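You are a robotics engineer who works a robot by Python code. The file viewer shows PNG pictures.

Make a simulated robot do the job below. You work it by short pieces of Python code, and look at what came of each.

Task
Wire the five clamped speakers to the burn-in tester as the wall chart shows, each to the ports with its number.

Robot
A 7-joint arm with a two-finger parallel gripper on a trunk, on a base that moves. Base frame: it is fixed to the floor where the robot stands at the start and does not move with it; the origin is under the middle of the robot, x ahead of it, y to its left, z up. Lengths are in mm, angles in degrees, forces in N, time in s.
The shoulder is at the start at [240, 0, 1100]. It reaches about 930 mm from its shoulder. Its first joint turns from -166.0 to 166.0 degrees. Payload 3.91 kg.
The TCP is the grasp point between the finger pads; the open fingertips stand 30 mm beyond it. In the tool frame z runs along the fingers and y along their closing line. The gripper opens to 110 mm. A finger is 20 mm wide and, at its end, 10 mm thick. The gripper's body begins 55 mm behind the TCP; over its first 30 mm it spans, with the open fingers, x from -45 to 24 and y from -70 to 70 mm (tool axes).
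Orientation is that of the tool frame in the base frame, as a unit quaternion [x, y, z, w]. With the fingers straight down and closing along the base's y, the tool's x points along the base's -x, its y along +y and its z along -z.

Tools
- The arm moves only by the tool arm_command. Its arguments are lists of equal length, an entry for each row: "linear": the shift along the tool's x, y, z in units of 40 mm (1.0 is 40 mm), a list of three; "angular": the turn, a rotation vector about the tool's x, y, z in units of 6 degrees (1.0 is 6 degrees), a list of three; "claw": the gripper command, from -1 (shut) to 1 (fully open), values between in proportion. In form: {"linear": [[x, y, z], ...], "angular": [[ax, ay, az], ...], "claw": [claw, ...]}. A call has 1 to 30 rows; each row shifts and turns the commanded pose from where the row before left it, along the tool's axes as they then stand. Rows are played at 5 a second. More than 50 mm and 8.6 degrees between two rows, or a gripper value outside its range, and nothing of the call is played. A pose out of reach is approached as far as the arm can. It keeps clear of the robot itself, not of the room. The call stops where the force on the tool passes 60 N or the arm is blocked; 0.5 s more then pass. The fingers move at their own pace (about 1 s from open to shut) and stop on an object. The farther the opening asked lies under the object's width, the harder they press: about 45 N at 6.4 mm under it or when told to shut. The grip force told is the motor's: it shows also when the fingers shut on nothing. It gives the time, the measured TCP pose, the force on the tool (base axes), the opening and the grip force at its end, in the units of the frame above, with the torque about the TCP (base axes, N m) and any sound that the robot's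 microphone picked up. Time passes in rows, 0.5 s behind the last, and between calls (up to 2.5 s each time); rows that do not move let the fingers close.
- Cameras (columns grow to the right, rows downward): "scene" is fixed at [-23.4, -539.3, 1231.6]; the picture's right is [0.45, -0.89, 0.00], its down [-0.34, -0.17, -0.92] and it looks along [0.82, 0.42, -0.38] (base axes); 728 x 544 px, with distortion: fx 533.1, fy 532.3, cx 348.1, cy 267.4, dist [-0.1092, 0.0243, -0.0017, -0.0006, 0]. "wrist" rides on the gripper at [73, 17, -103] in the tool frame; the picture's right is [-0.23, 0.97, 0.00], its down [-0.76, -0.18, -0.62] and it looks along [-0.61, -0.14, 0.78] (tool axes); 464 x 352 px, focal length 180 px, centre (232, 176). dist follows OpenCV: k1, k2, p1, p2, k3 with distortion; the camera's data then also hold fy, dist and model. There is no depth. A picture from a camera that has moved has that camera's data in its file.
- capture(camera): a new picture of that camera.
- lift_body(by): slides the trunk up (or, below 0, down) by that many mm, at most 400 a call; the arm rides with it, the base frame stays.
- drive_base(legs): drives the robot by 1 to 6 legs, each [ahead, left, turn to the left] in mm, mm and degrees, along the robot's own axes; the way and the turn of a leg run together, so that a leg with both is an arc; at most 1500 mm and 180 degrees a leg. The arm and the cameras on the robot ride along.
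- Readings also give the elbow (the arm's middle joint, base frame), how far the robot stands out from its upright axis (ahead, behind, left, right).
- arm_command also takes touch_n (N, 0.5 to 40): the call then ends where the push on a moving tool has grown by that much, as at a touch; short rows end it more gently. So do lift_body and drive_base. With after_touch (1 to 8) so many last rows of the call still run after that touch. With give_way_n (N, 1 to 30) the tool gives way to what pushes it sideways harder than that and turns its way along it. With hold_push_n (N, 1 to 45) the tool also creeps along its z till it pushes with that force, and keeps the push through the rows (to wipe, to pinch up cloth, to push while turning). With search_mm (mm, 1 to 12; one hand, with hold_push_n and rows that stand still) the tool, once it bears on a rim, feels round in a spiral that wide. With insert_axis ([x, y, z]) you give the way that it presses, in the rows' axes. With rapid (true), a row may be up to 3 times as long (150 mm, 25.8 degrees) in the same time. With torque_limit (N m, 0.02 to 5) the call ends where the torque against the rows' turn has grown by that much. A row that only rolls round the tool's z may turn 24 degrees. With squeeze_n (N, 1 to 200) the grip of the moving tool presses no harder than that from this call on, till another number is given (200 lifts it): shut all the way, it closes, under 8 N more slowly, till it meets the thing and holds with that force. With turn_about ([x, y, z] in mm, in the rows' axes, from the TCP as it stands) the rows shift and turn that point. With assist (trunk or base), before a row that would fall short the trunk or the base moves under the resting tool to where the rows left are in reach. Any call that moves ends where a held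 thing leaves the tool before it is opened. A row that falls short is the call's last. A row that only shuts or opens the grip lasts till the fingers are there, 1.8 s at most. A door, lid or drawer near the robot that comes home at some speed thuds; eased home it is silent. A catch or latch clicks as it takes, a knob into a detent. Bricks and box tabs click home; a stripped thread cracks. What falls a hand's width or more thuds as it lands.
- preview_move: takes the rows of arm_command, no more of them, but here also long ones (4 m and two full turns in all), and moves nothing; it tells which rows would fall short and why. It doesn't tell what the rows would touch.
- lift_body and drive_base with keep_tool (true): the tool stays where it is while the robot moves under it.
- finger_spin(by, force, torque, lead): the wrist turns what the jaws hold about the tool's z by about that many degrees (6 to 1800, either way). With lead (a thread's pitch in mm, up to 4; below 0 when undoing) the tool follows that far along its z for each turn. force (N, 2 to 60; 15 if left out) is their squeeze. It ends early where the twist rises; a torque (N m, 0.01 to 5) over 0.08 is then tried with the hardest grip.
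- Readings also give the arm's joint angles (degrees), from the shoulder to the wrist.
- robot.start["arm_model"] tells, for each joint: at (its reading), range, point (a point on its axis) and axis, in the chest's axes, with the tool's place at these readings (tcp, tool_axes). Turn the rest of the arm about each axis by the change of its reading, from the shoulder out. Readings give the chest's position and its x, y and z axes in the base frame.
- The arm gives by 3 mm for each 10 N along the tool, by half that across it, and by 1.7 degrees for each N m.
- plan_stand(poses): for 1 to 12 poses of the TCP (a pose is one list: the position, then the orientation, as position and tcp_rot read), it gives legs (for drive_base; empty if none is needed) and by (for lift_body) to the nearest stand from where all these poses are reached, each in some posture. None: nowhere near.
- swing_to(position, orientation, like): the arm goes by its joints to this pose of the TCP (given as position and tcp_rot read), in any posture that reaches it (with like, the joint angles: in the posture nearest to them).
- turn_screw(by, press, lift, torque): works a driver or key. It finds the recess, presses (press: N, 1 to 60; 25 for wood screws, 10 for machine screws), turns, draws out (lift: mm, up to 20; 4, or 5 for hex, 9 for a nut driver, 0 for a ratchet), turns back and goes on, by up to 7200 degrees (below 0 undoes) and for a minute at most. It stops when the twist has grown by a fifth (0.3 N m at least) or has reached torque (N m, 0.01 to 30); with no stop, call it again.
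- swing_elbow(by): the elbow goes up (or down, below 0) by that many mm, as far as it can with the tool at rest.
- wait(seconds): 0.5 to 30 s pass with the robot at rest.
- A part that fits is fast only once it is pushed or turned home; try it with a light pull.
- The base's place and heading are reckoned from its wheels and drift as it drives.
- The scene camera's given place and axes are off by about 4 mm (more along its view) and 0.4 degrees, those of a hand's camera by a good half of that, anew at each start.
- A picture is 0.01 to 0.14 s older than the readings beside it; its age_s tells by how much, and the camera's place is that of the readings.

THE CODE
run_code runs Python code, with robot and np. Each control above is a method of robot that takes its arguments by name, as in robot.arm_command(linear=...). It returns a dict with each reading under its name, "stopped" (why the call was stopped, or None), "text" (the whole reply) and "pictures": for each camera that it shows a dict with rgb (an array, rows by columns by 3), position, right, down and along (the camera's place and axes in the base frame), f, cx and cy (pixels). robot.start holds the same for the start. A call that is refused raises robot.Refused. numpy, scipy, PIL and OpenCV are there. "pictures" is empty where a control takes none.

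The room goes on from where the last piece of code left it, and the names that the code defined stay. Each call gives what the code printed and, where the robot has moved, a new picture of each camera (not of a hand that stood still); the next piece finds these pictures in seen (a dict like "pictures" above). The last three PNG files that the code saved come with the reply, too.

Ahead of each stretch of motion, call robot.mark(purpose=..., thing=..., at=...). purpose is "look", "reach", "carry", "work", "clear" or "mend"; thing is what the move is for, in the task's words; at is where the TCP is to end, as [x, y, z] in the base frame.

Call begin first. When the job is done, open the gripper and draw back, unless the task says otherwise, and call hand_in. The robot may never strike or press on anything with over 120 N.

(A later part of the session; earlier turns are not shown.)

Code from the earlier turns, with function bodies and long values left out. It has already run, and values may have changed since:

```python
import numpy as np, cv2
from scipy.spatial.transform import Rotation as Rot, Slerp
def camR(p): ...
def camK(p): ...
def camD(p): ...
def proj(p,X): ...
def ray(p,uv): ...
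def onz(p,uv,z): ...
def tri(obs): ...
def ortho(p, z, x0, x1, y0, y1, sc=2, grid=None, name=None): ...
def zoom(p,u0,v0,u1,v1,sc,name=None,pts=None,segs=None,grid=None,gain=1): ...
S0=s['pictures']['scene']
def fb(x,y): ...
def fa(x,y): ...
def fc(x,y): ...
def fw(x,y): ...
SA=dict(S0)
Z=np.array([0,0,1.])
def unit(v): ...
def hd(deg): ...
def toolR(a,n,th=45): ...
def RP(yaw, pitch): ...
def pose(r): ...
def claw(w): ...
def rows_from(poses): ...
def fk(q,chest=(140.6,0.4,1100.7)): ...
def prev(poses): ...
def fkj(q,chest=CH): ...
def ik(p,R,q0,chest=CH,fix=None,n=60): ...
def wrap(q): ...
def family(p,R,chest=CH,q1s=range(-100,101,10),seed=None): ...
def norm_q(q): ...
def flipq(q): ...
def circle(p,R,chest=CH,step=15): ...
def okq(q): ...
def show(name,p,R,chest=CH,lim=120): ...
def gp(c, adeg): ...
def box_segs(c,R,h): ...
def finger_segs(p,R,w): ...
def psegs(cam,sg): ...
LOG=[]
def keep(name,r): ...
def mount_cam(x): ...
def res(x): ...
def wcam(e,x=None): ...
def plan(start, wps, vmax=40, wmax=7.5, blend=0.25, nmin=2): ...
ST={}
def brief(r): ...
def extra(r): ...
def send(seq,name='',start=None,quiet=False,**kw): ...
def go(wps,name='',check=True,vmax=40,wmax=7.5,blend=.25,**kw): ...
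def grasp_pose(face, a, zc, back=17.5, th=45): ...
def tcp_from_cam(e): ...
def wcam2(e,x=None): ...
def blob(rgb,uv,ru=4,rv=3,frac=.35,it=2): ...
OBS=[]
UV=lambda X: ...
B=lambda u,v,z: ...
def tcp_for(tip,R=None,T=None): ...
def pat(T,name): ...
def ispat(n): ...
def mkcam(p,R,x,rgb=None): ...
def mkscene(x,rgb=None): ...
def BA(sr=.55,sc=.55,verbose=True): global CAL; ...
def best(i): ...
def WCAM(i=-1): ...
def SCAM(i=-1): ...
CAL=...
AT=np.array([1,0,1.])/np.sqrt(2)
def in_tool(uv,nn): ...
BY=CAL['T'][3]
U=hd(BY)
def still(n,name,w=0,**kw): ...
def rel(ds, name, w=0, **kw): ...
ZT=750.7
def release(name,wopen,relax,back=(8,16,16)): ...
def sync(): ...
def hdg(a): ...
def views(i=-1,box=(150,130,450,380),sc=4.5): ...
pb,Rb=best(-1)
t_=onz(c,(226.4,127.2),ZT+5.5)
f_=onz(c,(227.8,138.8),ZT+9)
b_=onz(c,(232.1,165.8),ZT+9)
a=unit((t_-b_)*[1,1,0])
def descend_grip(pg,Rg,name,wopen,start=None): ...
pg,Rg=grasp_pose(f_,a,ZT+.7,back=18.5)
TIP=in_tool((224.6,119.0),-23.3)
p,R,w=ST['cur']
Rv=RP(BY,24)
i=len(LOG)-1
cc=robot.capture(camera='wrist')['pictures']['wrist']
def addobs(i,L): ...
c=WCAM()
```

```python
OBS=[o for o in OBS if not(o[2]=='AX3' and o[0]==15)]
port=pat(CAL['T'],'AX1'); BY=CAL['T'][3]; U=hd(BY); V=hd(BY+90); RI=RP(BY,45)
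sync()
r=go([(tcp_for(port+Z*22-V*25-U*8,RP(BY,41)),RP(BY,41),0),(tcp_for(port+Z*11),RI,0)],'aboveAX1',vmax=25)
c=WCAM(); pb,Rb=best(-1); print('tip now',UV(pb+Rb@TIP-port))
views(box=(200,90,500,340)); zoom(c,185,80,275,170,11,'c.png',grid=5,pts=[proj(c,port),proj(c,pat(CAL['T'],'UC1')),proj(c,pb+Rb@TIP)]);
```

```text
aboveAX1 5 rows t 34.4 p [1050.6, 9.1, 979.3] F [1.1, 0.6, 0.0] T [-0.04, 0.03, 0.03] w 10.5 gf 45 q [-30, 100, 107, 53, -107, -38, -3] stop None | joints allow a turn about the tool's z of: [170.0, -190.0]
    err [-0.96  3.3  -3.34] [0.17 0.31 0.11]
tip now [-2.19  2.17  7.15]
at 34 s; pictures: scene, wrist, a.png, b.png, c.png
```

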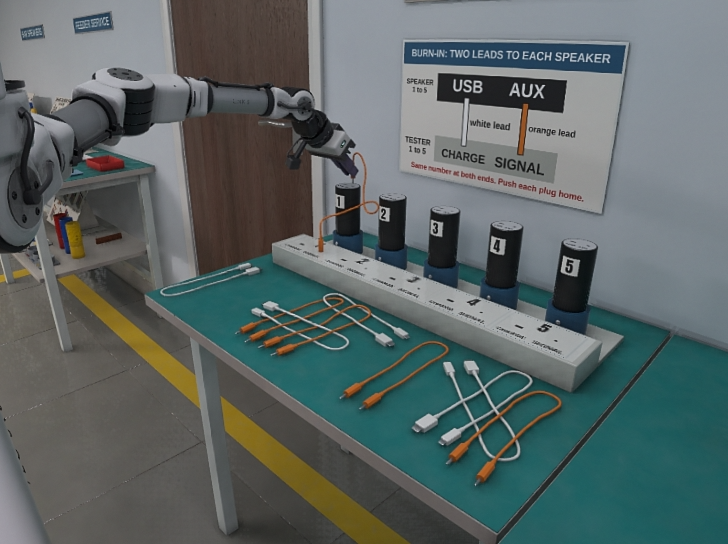

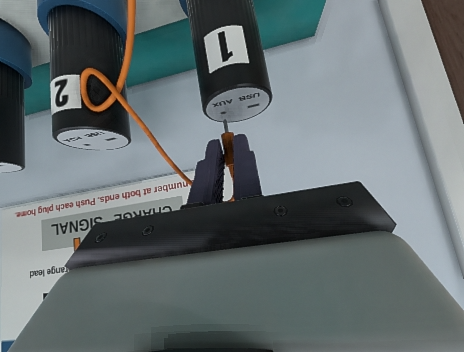

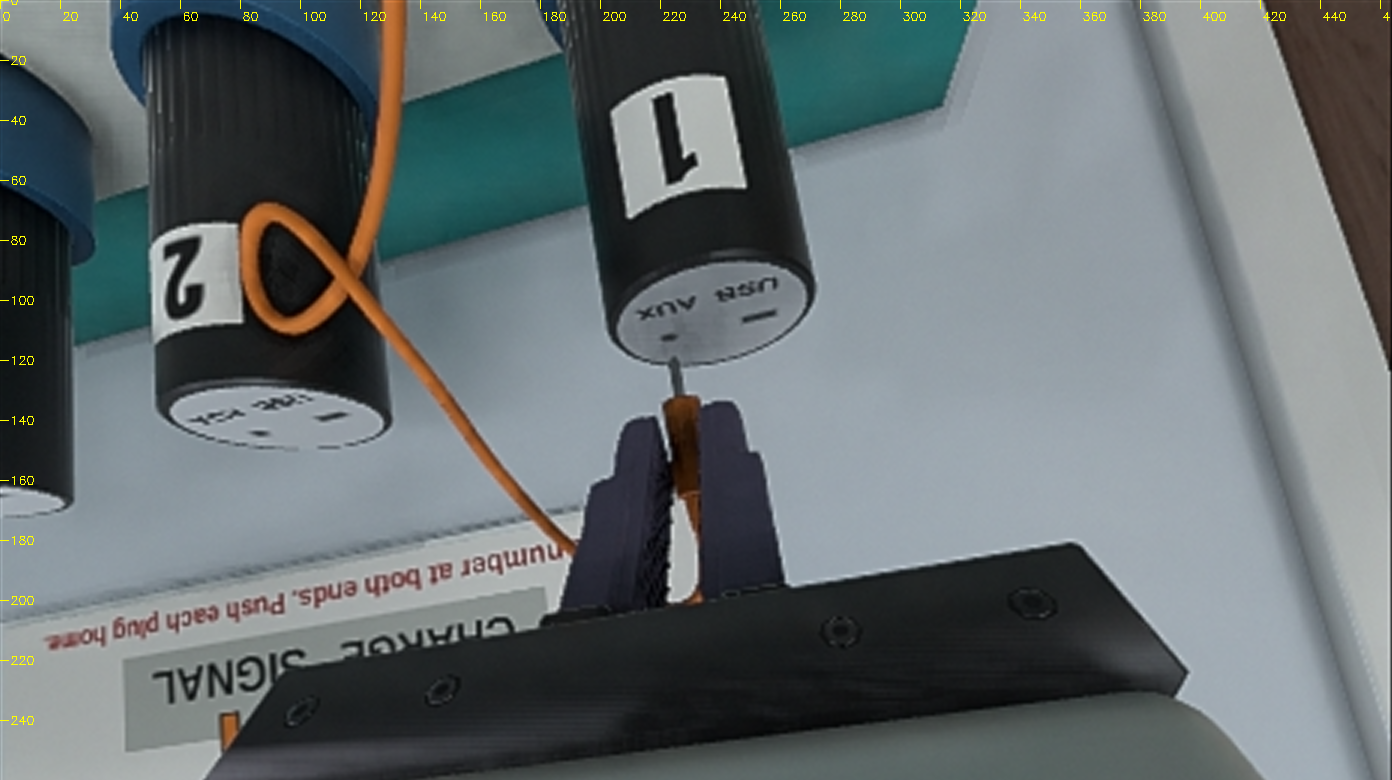

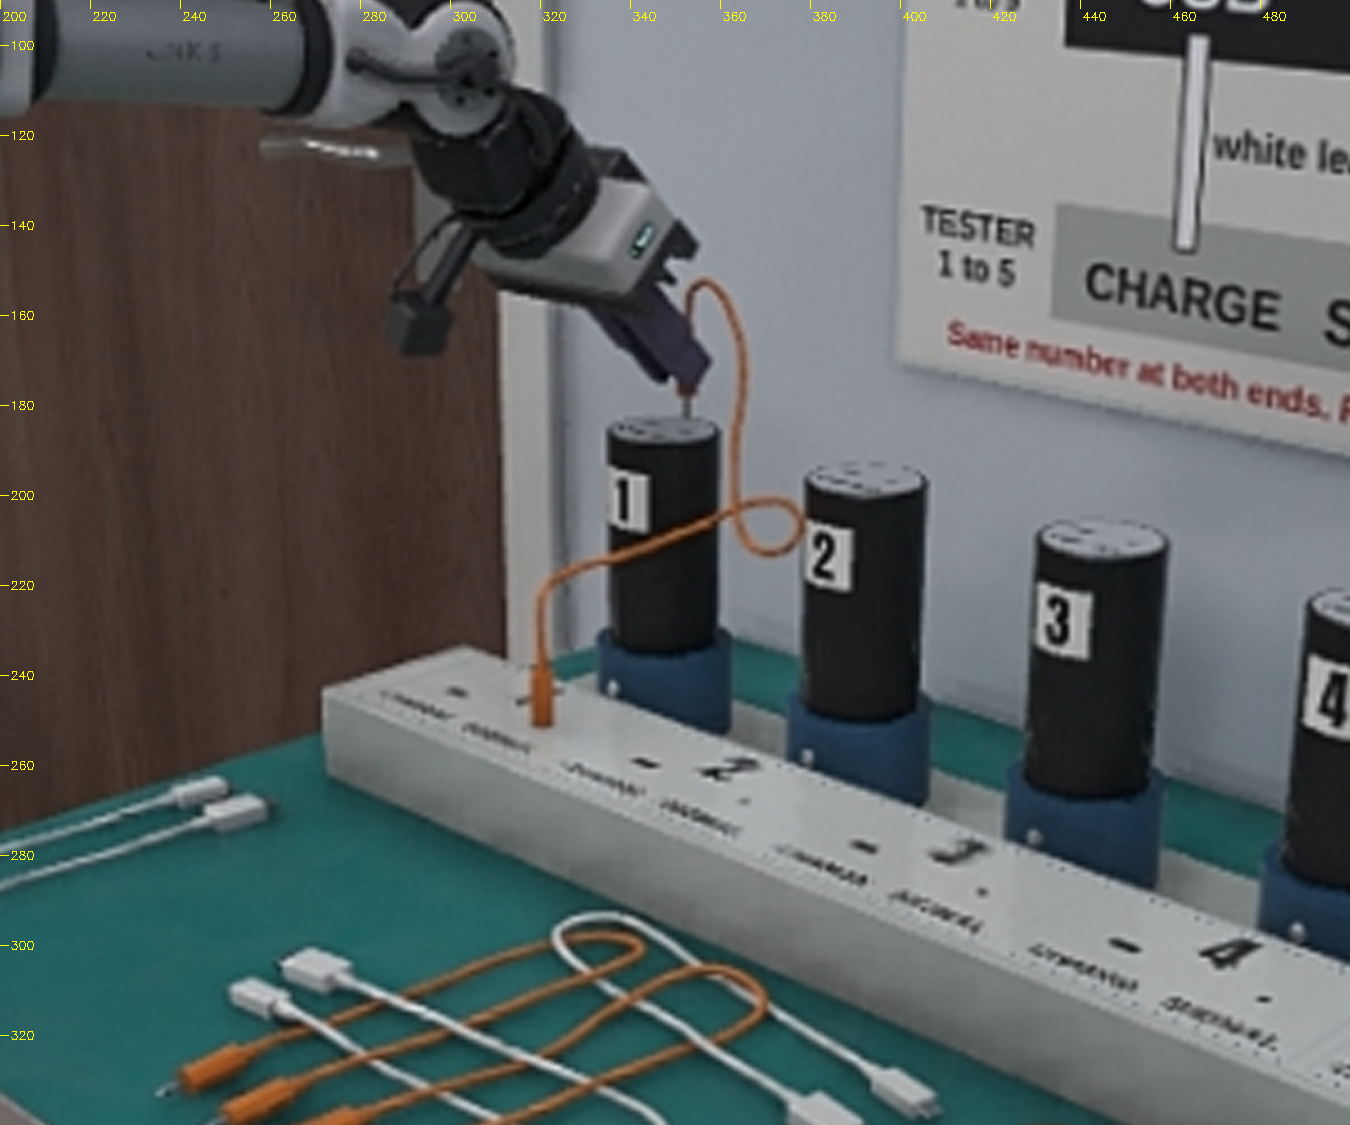

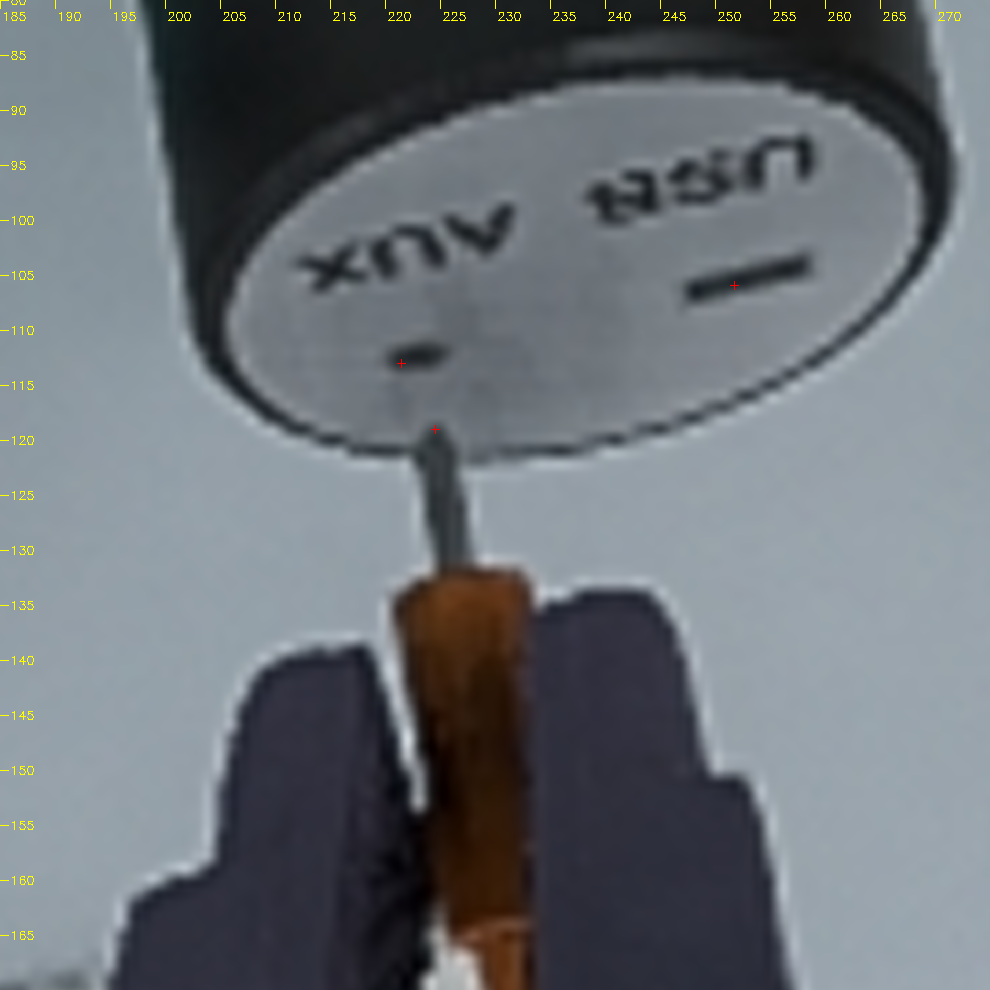

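```python
r=robot.wait(seconds=0.5); keep('wait',r); print(brief(r)); 
print(blob(LOG[-2]['w']['rgb'],(222.8,112.4),5,3),blob(LOG[-1]['w']['rgb'],(222.8,112.4),5,3),LOG[-2]['w']['position'],LOG[-1]['w']['position'])
```

```text
t 34.9 p [1050.4, 8.6, 979.2] F [-0.7, 0.0, 0.3] T [-0.03, 0.01, -0.02] w 10.5 gf 45 q [-30, 100, 107, 53, -107, -38, -3] stop None
[222.87 112.44] [223.49 112.39] [939.1  64.  998.8] [938.9  63.6 998.9]
at 35 s; pictures: scene, wrist
```

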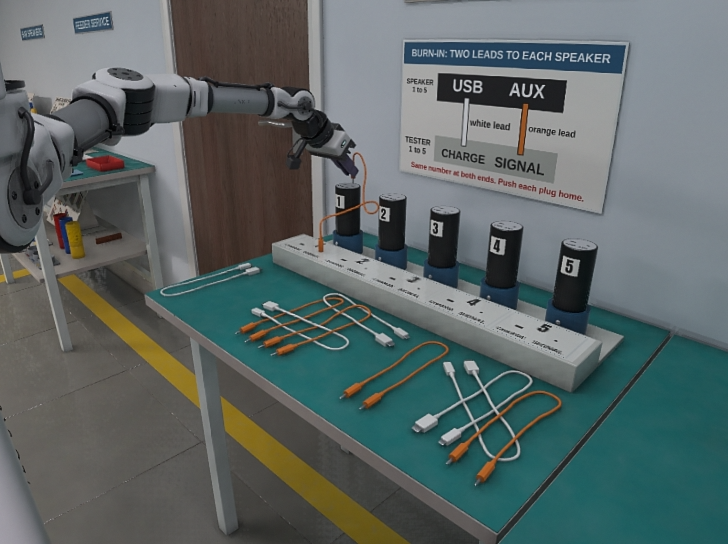

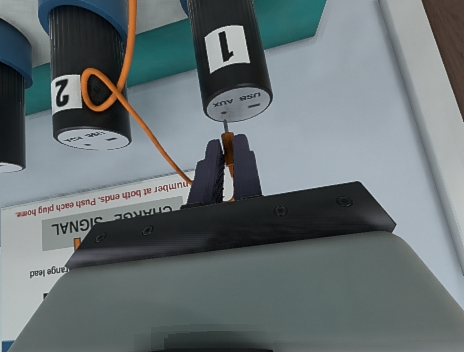

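```python
addobs(-1,[('UC1',(253.5,105.3),9,4),('AX1',(223.4,112.4),5,3),('UC2',(111,138.6),8,3),('AX2',(87.5,144.2),5,2)])
o=BA()
port=pat(CAL['T'],'AX1'); BY=CAL['T'][3]; U=hd(BY); V=hd(BY+90); RI=RP(BY,45)
TIP=in_tool((224.6,118.8),-23.3)
pb,Rb=best(-1); print('tip now',UV(pb+Rb@TIP-port),CAL['dv'][len(LOG)-1])
def tipinfo(port):
    pb,Rb=best(-1); d=UV(pb+Rb@TIP-port); print('   tip-port',d,'rot',np.degrees(Rot.from_matrix(Rb@RI.T).as_rotvec())); return d
robot.mark(purpose='work',thing='push orange plug home in speaker 1 AUX',at=tcp_for(port-Z*14).round(1).tolist())
seq=[(tcp_for(port+Z*dz),RI,0) for dz in (5,3,2)]
r=send(seq,'alignAX1',start=(pb,Rb,0)); tipinfo(port)
c=WCAM(); pb,Rb=best(-1); zoom(c,185,80,275,170,11,'c.png',grid=5,pts=[proj(c,port),proj(c,pat(CAL['T'],'UC1')),proj(c,pb+Rb@TIP)]);
```

```text
s CH1(0.1,0.0) SG1(0.0,-0.0) CH2(-0.0,0.1) SG2(0.0,0.1) CH3(0.1,0.1) SG3(0.1,-0.0) CH4(0.1,0.1) SG4(0.1,-0.0) CH5(-0.1,0.0) SG5(-0.1,-0.1) o1a(-0.6,-0.1) o1b(-0.4,-0.2) o2a(0.5,-0.2) o2b(0.1,0.0) o3a(0.1,-0.0) o3b(-0.1,-0.1) o4a(-0.2,0.2) UC5(-0.2,0.0) AX5(-0.1,-0.2) UC4(0.8,0.0) UC3(-0.5,-0.3)
7 CH1(0.1,-0.0) SG1(0.0,-0.1) CH2(-0.5,0.1) SG2(0.2,0.0) CH3(-0.0,-0.0)
15 UC1(0.1,-0.2) AX1(0.0,-0.1) UC2(-0.0,-0.1) AX2(-0.1,0.0) UC3(0.0,0.0) UC4(0.0,0.1)
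17 UC1(-0.2,0.1) AX1(-0.3,-0.0) UC2(-0.0,0.0) AX2(0.3,-0.0)
cost 43.9 mx [ 0.33  2.61 -0.62 -0.13  0.1  -0.12 -0.22 -0.24 -0.05] sx [-0.33  1.11  1.18 -0.44  0.25  0.19] 
T [973.7   83.02 799.33 -18.71 139.98  65.99 121.58 125.29  33.5   27.01] sd [0.76 0.45 0.57 0.11 0.29 0.23 0.49 0.4  0.43 0.27] 
off [ 1.27  0.26 -1.43 -0.02 -0.08  0.03] mx sd [0.44 0.39 0.54 0.14 0.09 0.07]
tip now [-1.75  0.53  6.97] [-0.11 -1.18 -0.32 -0.06 -0.   -0.  ]
alignAX1 3 rows t 35.8 p [1052.5, 7.5, 972.3] F [-1.3, -0.5, -1.2] T [-0.03, 0.01, -0.01] w 10.5 gf 45 q [-30, 100, 107, 53, -106, -37, -3] stop None | joints allow a turn about the tool's z of: [170.0, -190.0]
    err [ 0.96  1.03 -1.48] [-0.12 -0.42 -0.12]
   tip-port [0.39 0.62 1.15] rot [-0.17 -0.39 -0.04]
at 36 s; pictures: scene, wrist, c.png
```

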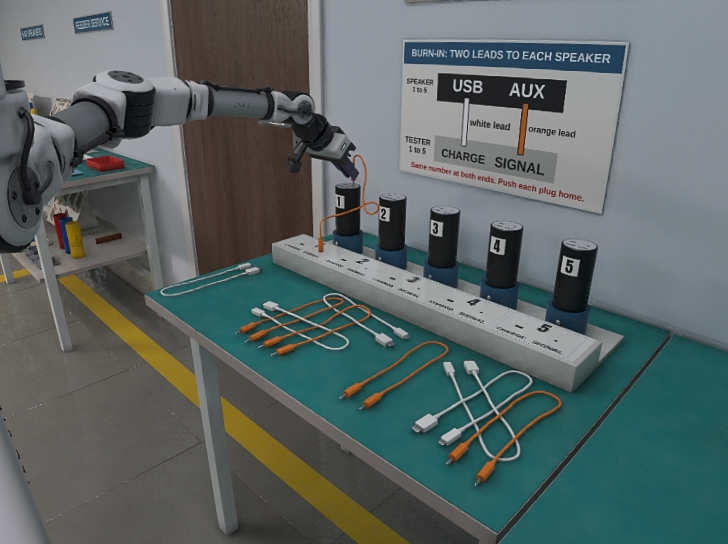

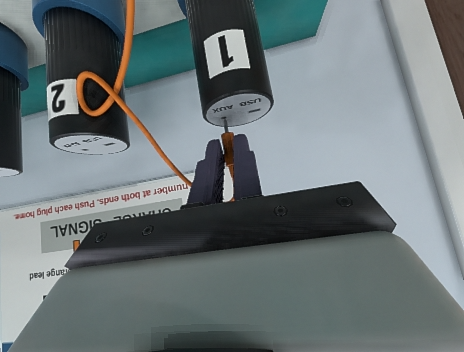

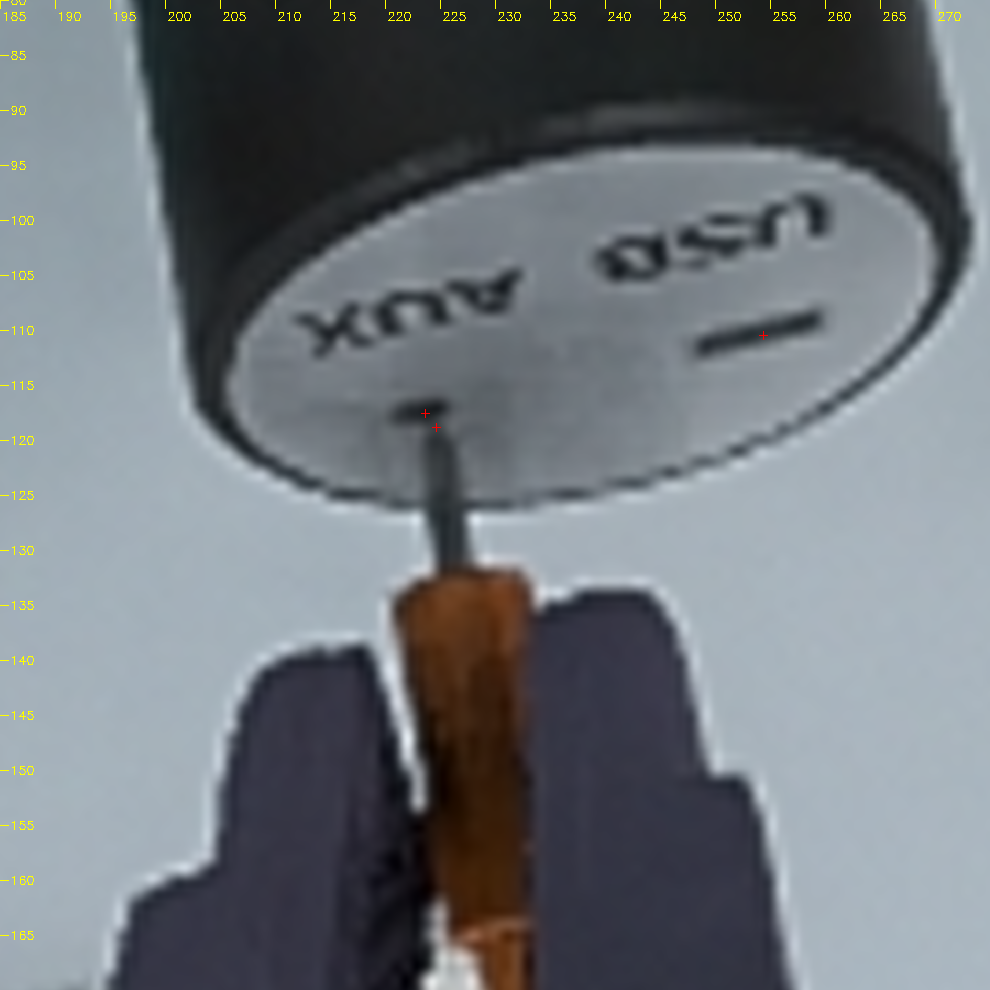

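```python
r=still(3,'pushAX1',hold_push_n=16,insert_axis=AT.tolist(),search_mm=3); tipinfo(port)
c=WCAM(); pb,Rb=best(-1); zoom(c,185,80,275,170,11,'c.png',grid=5,pts=[proj(c,port),proj(c,pat(CAL['T'],'UC1')),proj(c,pb+Rb@TIP)]);
```

```text
pushAX1 t 40.8 p [1049.3, 6.9, 956.9] F [-3.0, -0.2, 3.2] T [-0.05, 0.05, -0.05] w 10.5 gf 45 q [-31, 99, 108, 57, -102, -33, -8] stop stopped in row 3: it sank and bears again, or is held from two sides; the commanded pose is now the measured one | mean force: [-0.64, 0.69, 6.82] | joints allow a turn about the tool's z of: [180.0, -190.0] | the tool went since the first touch: [-3.6, 0.6, -14.1] | heard: snap | stopped in row 3: it sank and bears again, or is held from two sides; the commanded pose is now the measured one
   tip-port [ -1.05   0.61 -13.12] rot [-0.3  -2.42  0.6 ]
at 41 s; pictures: scene, wrist, c.png
```

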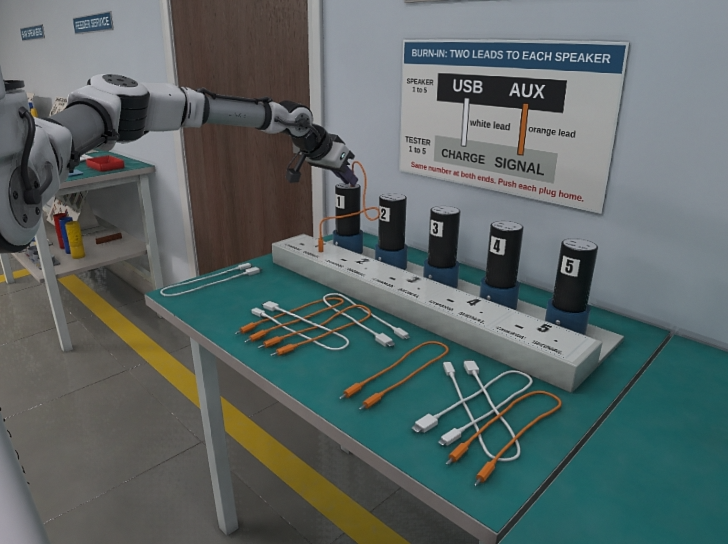

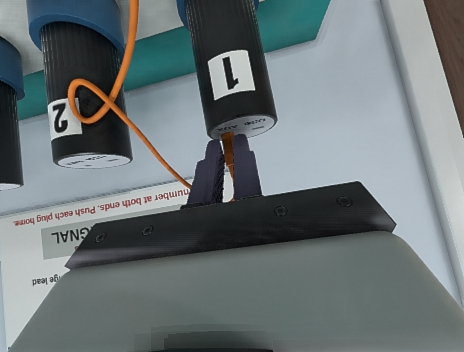

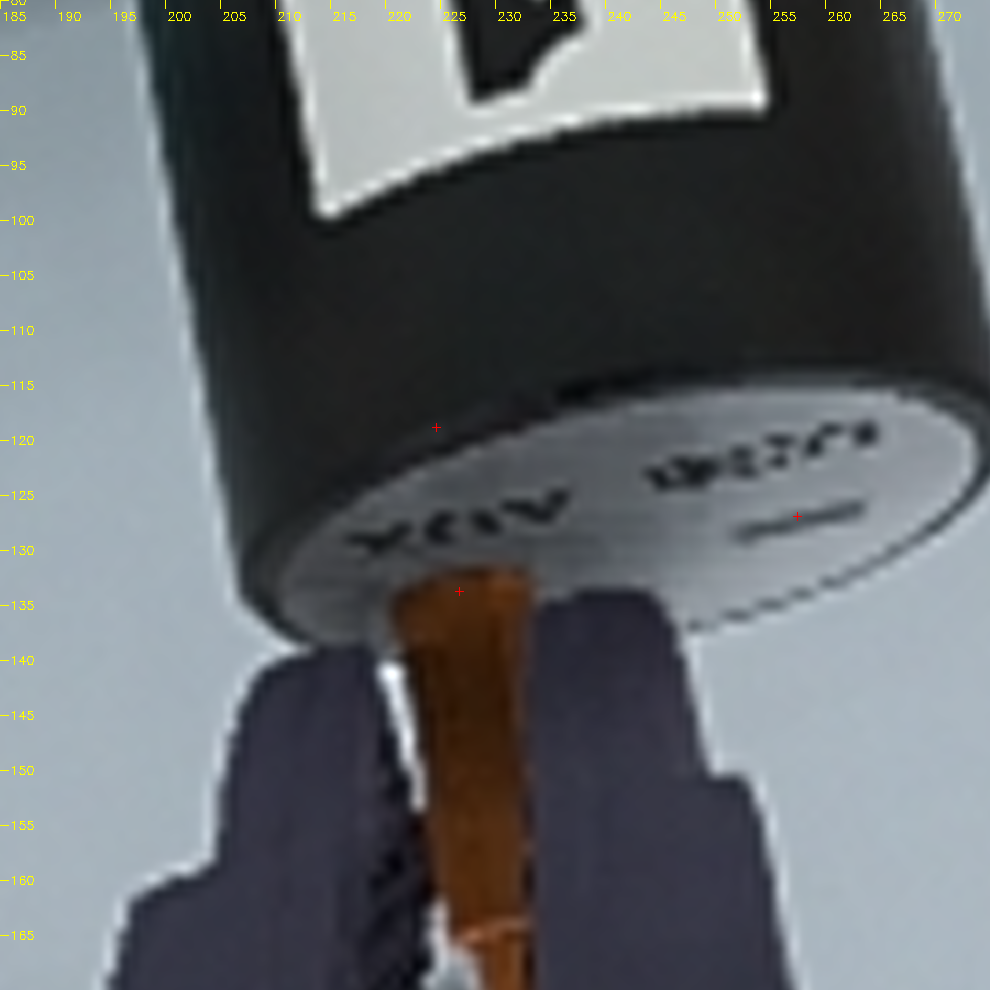

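```python
def pull(name,target=3.3,k=1.8):
    F=np.array(ST['r']['contact_force']); pb,Rb=best(-1); Ft=Rb.T@F; lat=Ft-AT*(Ft@AT); lat*=np.clip(1-1.5/max(np.linalg.norm(lat),1e-6),0,1)
    d=(F[2]+target)/k; n=3 if d>6 else 2; fr=[.45,.35,.2] if n==3 else [.6,.4]
    r=rel([(-AT*d+lat/3.)*f for f in fr]+[AT*0,AT*0],name); return r
r=pull('pullAX1'); tipinfo(port)
c=WCAM(); pb,Rb=best(-1); zoom(c,185,80,275,170,11,'c.png',grid=5,pts=[proj(c,port),proj(c,pat(CAL['T'],'UC1')),proj(c,pb+Rb@TIP)]);
c6=WCAM(6); ortho(c6,ZT+9,820,920,120,220,sc=10,grid=10,name='a.png');
```

```text
pullAX1 t 41.6 p [1049.5, 6.8, 957.0] F [-1.0, 0.2, -3.3] T [0.03, 0.09, -0.01] w 10.5 gf 45 q [-31, 99, 108, 57, -102, -33, -8] stop None | mean force: [0.22, -0.32, -3.24] | joints allow a turn about the tool's z of: [180.0, -190.0]
   tip-port [ -1.08   0.17 -13.52] rot [-0.13 -2.11  0.72]
at 42 s; pictures: scene, wrist, c.png, a.png
```

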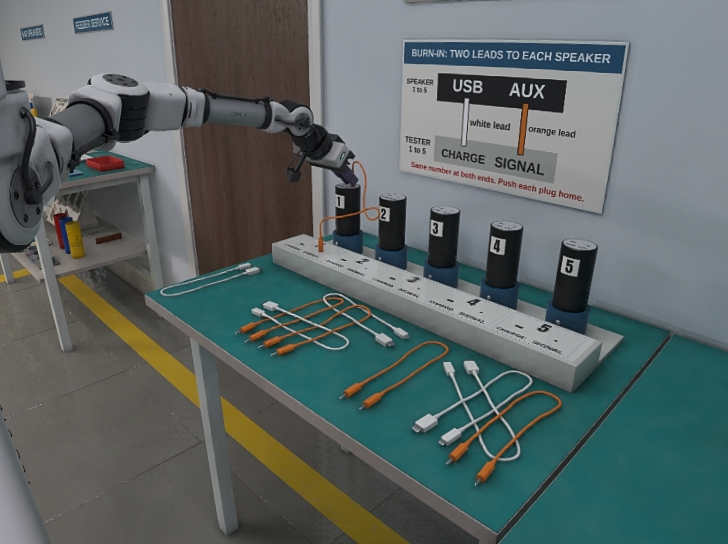

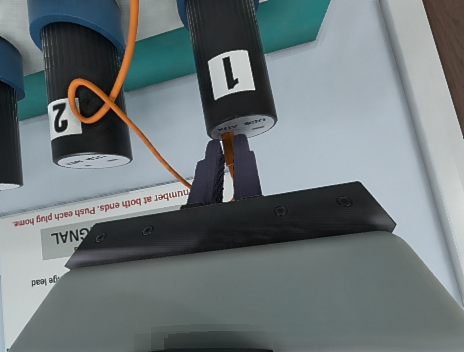

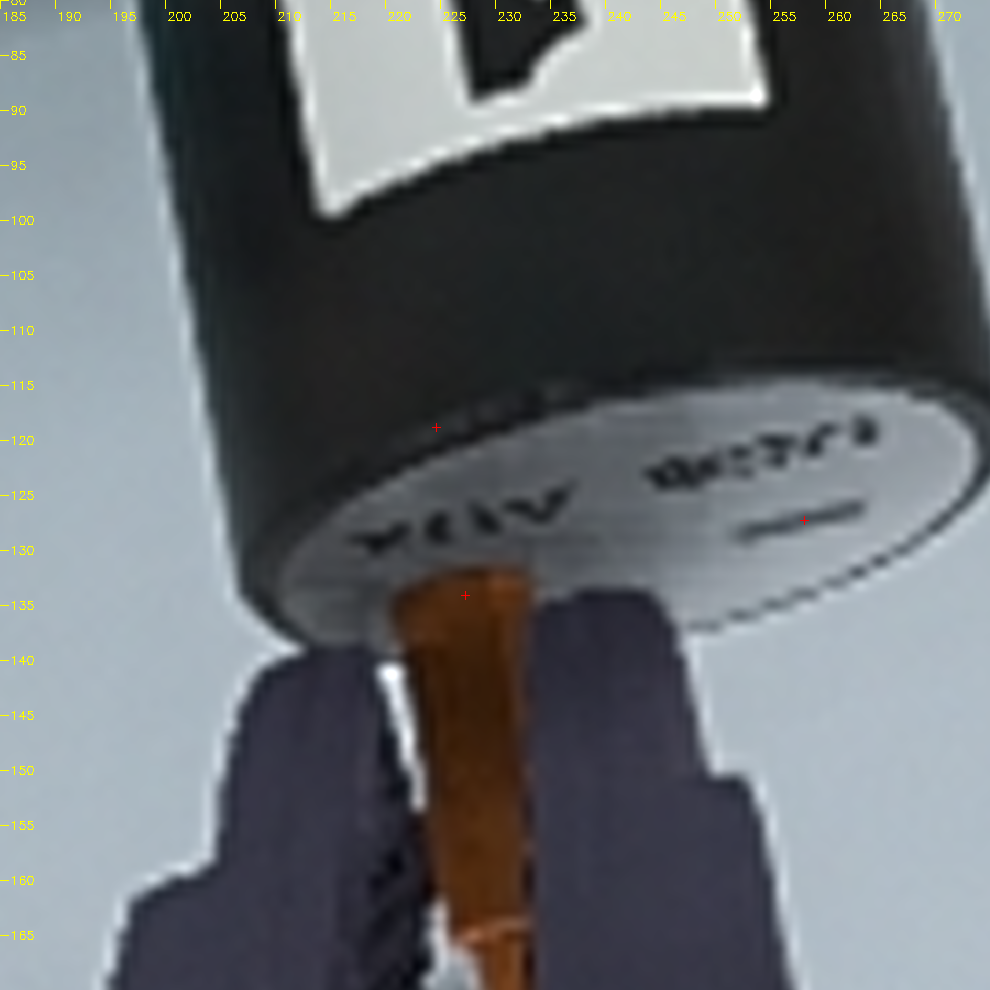

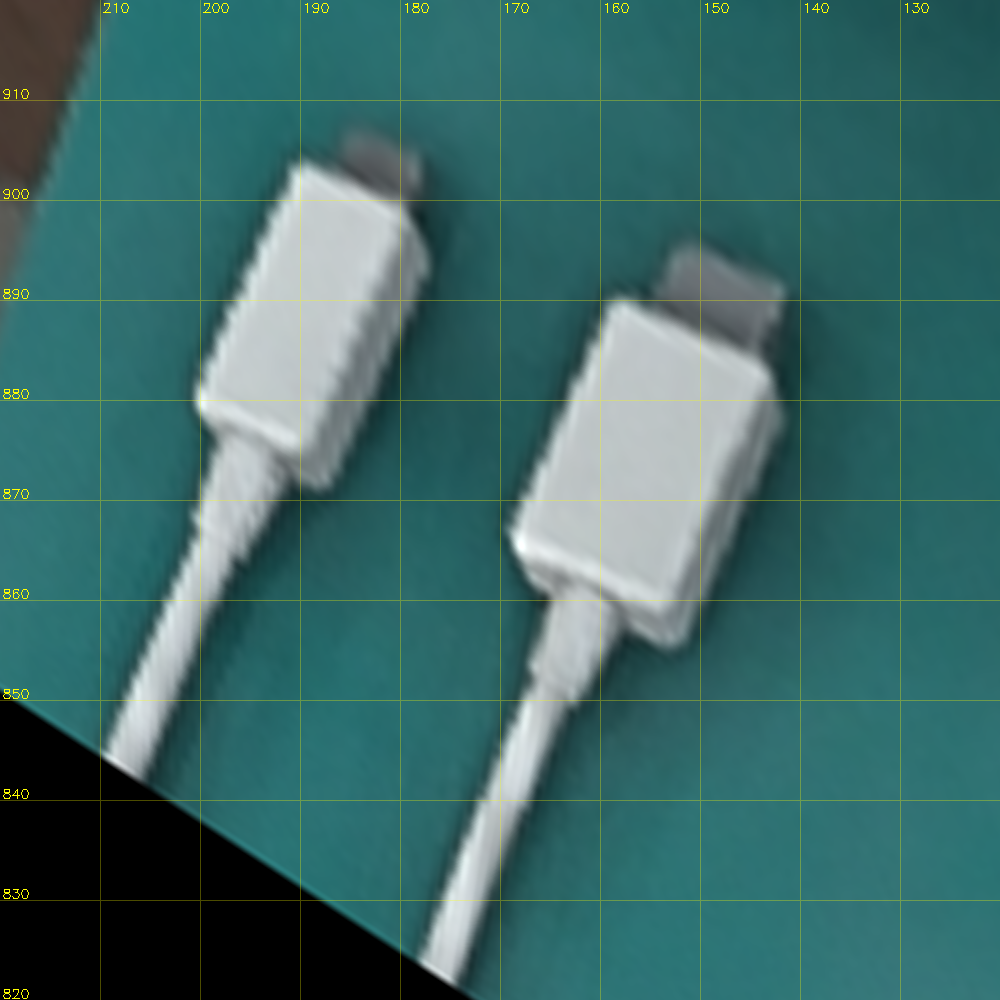

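```python
def roll(R,deg): return R@Rot.from_rotvec([0,0,np.radians(deg)]).as_matrix()
def between(R0,R1,f): return Rot.from_rotvec(f*Rot.from_matrix(R1@R0.T).as_rotvec()).as_matrix()@R0
a=hd(-21.6); pg,Rg=grasp_pose(np.array([886.2,151.2]),a,ZT+.7,back=18); print(pg,UV(pg))
pb,Rb=best(-1); pr=pb-Rb[:,2]*40
def pv(start,wps,**kw):
    seq=plan(start,wps,**kw); P=[start[:2]]+[x[:2] for x in seq]
    k=int(np.ceil(len(seq)/29)); P=P[::k]+([P[-1]] if (len(P)-1)%k else [])
    cur=best(-1)
    if np.linalg.norm(cur[0]-start[0])>2: P=[cur]+P
    if len(P)>31: P=P[:1]+P[2:]
    return len(seq),prev(P)
wps=[(B(890,400,960),roll(RI,65),27),(B(790,425,870),roll(RI,130),27),(pg+Z*25,Rg,27)]
print(pv((pr,Rb,20),wps+[(pg,Rg,27)]))
wps2=[(B(890,400,960),roll(RI,-65),27),(B(790,425,870),roll(RI,-130),27),(pg+Z*25,Rg,27)]
print(pv((pr,Rb,20),wps2+[(pg,Rg,27)]))
for k,q,e_ in circle(pg,Rg):
    if 30<k<110: print(k,np.round(flipq(q)),e_)
```

```text
[856.31 163.03 779.68] [758.73 429.16 779.68]
(27, 'every row is in reach')
(26, 'every row is in reach')
45 [ -56.  105.  136.   91. -158.   -1. -131.] [ 461.26  278.98 1167.94]
60 [-63.  97. 124.  91. -89. -11. 170.] [ 432.53  306.16 1122.84]
75 [-68.  87. 113.  91. -81. -22. 173.] [ 406.1   320.34 1068.  ]
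90 [-71.  77. 103.  91. -75. -33. 178.] [ 385.44  319.23 1010.21]
105 [ -73.   66.   93.   91.  -69.  -43. -176.] [371.5  303.28 952.56]
at 42 s; pictures: scene, wrist
```

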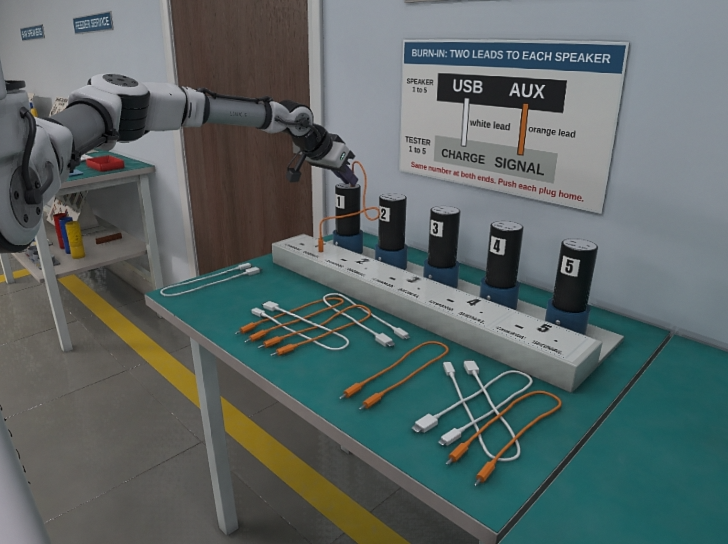

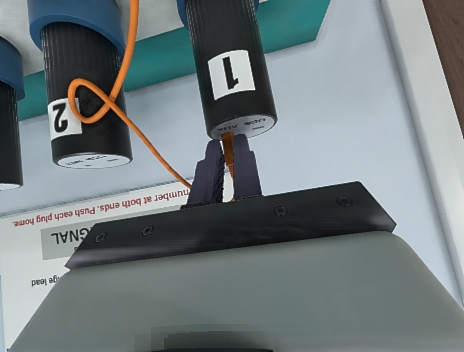

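```python
src=open('lib4.py').read()
src=src.replace("n=max(nmin,int(np.ceil(T[-1]+1.5)))","n=max(nmin,int(np.ceil(T[-1]+2.3)))").replace("sp=np.minimum(1,np.minimum(np.arange(n)+.8,n-np.arange(n)-.4)/2.)","sp=np.minimum(1,np.minimum((np.arange(n)+.8)/2.,((n-np.arange(n)-.45)/3.)**1.25))").replace("ST={}\n","")
open('lib4.py','w').write(src); exec(src)
r=release('orange plug in speaker 1 AUX',20,1.8)
robot.mark(purpose='reach',thing='white lead for speaker 1, big USB plug',at=pg.round(1).tolist())
r=go(wps,'nearW1A',wmax=8.2)
views(); c=WCAM(); zoom(c,195,100,295,200,10,'c.png',grid=5);
```

```text
release t 43.3 p [1018.1, 14.5, 986.3] F [-0.5, -0.3, -0.4] T [0.0, 0.01, 0.01] w 20.5 gf 0 q [-37, 105, 110, 67, -100, -32, -14] stop None | joints allow a turn about the tool's z of: [180.0, -190.0]
nearW1A 25 rows t 48.6 p [860.3, 165.1, 804.4] F [0.2, 0.3, 0.1] T [-0.03, 0.01, 0.02] w 26.3 gf 0 q [-66, 95, 118, 91, -89, -17, 173] stop None | joints allow a turn about the tool's z of: [0.0, -360.0]
    err [ 3.99  2.07 -0.28] [-0.4  -0.17  0.48]
at 49 s; pictures: scene, wrist, a.png, b.png, c.png
```

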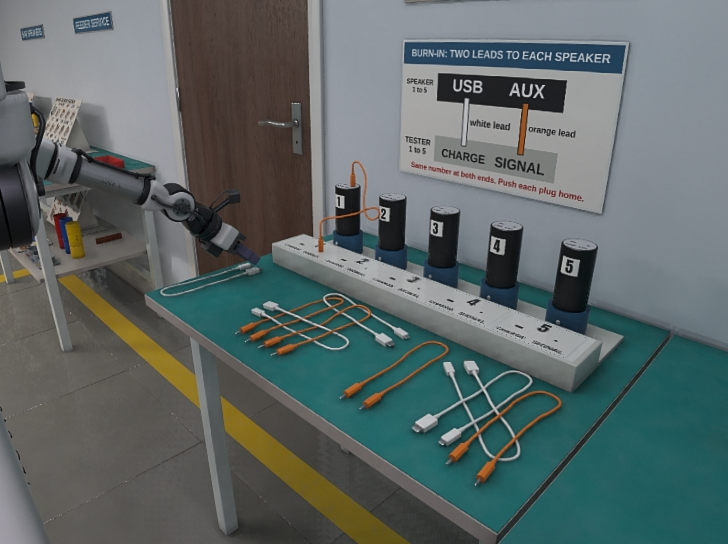

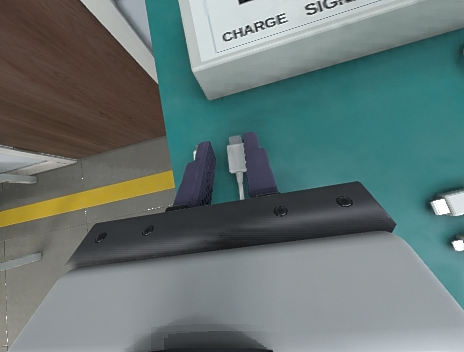

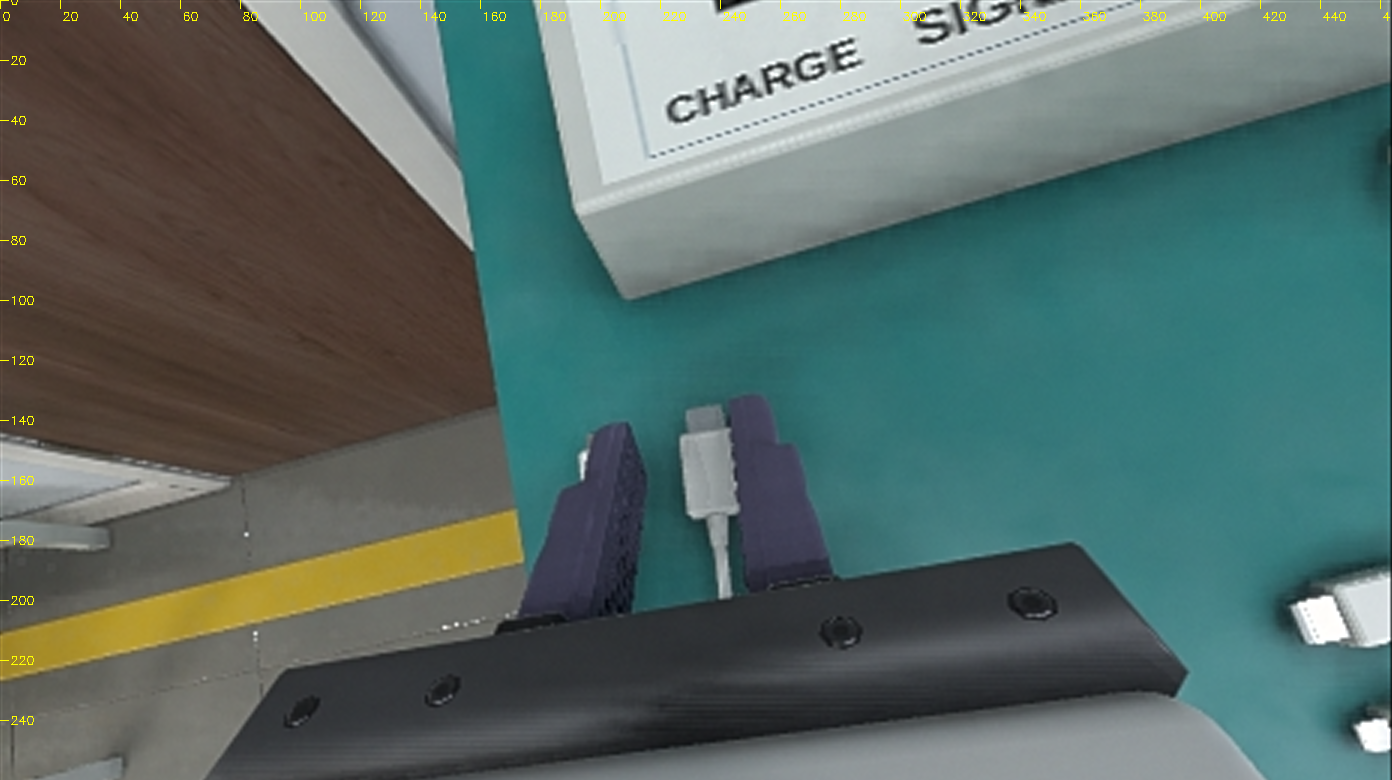

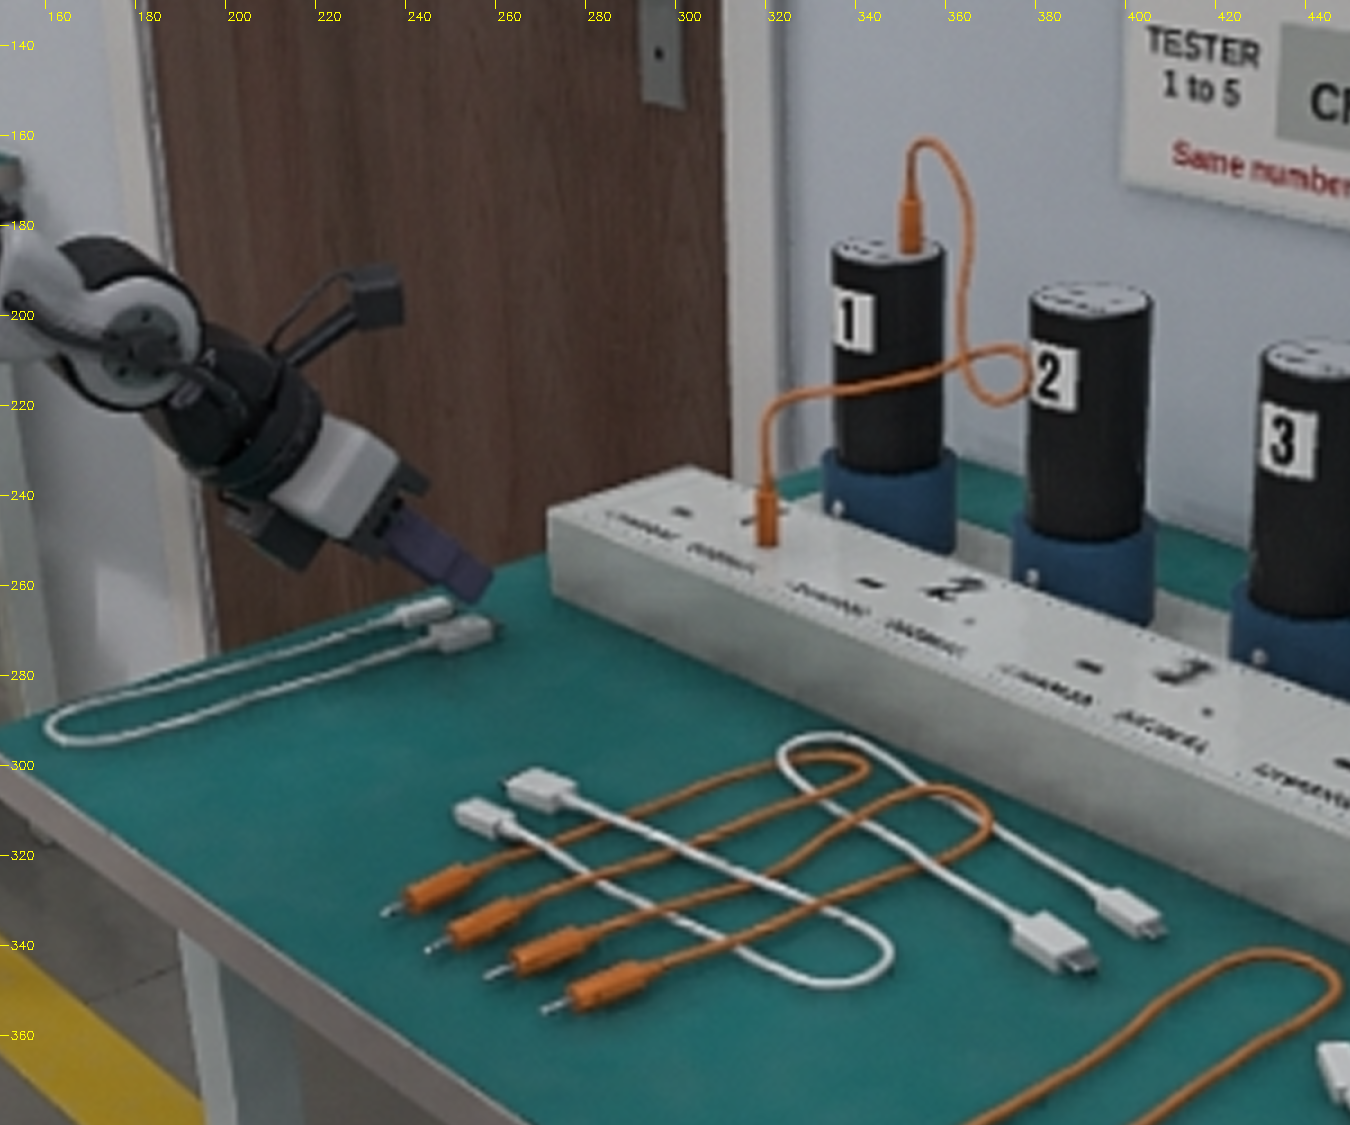

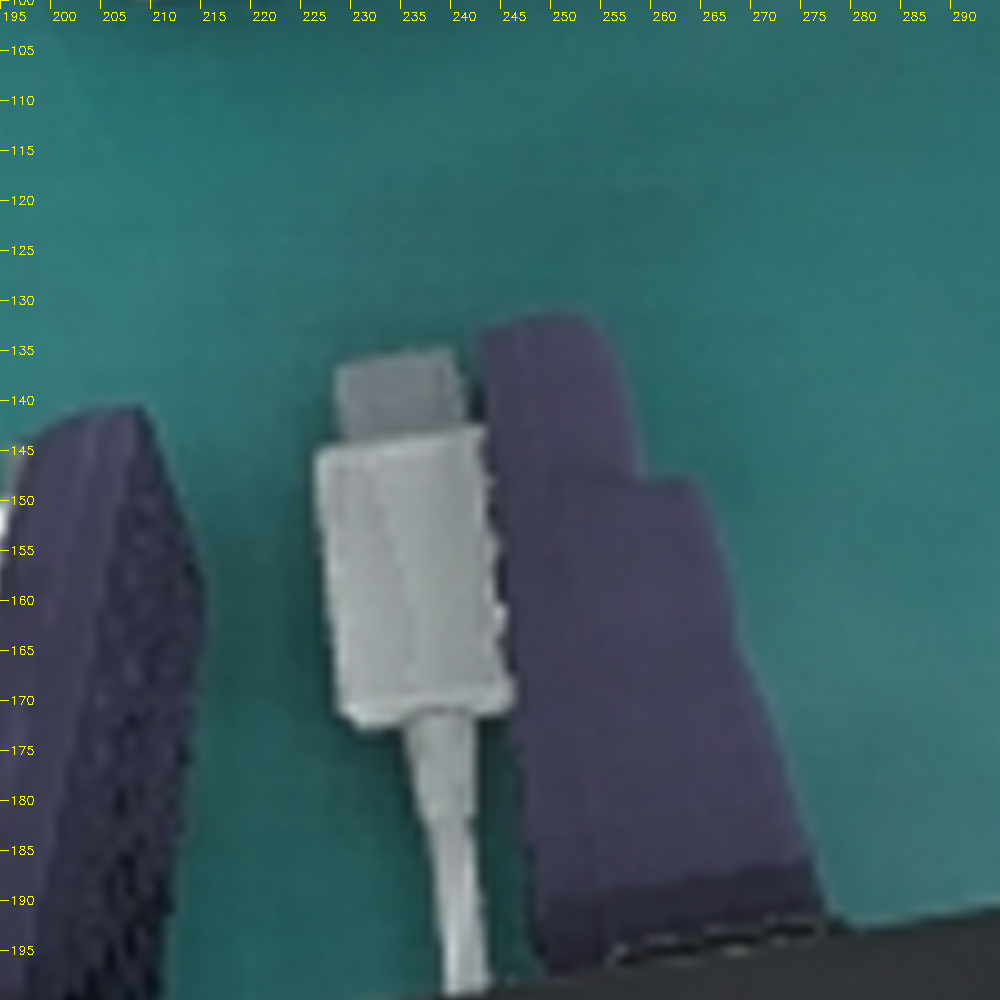

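```python
c6=WCAM(6)
for a_,b_ in [((226.4,145),(324.3,83)),((243.6,142.4),(307.8,86)),((228.8,171),(330,56.7)),((246.4,169),(311.5,60)),((228.5,136.2),(319,90.5)),((240,134.6),(308.3,92.5))]:
    print(tri([(c,a_),(c6,b_)]))
c=WCAM(); 
P=[onz(c,uv,ZT+10) for uv in[(226.4,145),(243.6,142.4),(228.8,171.3),(246.4,169.3)]]; f_=(P[0]+P[1])/2; b_=(P[2]+P[3])/2; print(f_,b_,hdg(f_-b_),np.linalg.norm(P[0]-P[1]),np.linalg.norm(f_-b_))
print(best(-1)[0],ST['aim'][0], LOG[-1]['r']['chest position'])
zoom(SA,405,405,470,450,20,'a.png',grid=5);
```

```text
(array([890.1 , 158.93, 759.99]), [array([ 0., -0.]), array([ 0., -0.])])
(array([883.6 , 143.07, 758.83]), [array([ 0.1, -0.3]), array([ 0.2, -0.3])])
(array([867.2 , 169.77, 758.08]), [array([ 0.2, -0.4]), array([ 0.3, -0.4])])
(array([860.24, 153.85, 756.74]), [array([ 0.4, -0.7]), array([ 0.5, -0.8])])
(array([897.77, 152.68, 756.76]), [array([-0.,  0.]), array([-0.,  0.])])
(array([893.05, 141.88, 756.52]), [array([ 0.1, -0.3]), array([ 0.1, -0.2])])
[886.34 151.22 760.7 ] [862.61 162.37 760.7 ] -25.17466792584115 16.967103576847695 26.220618310500008
[860.06 165.78 804.63] [856.31 163.03 804.68] [140.3, -0.3, 1102.1]
at 49 s; pictures: a.png
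```

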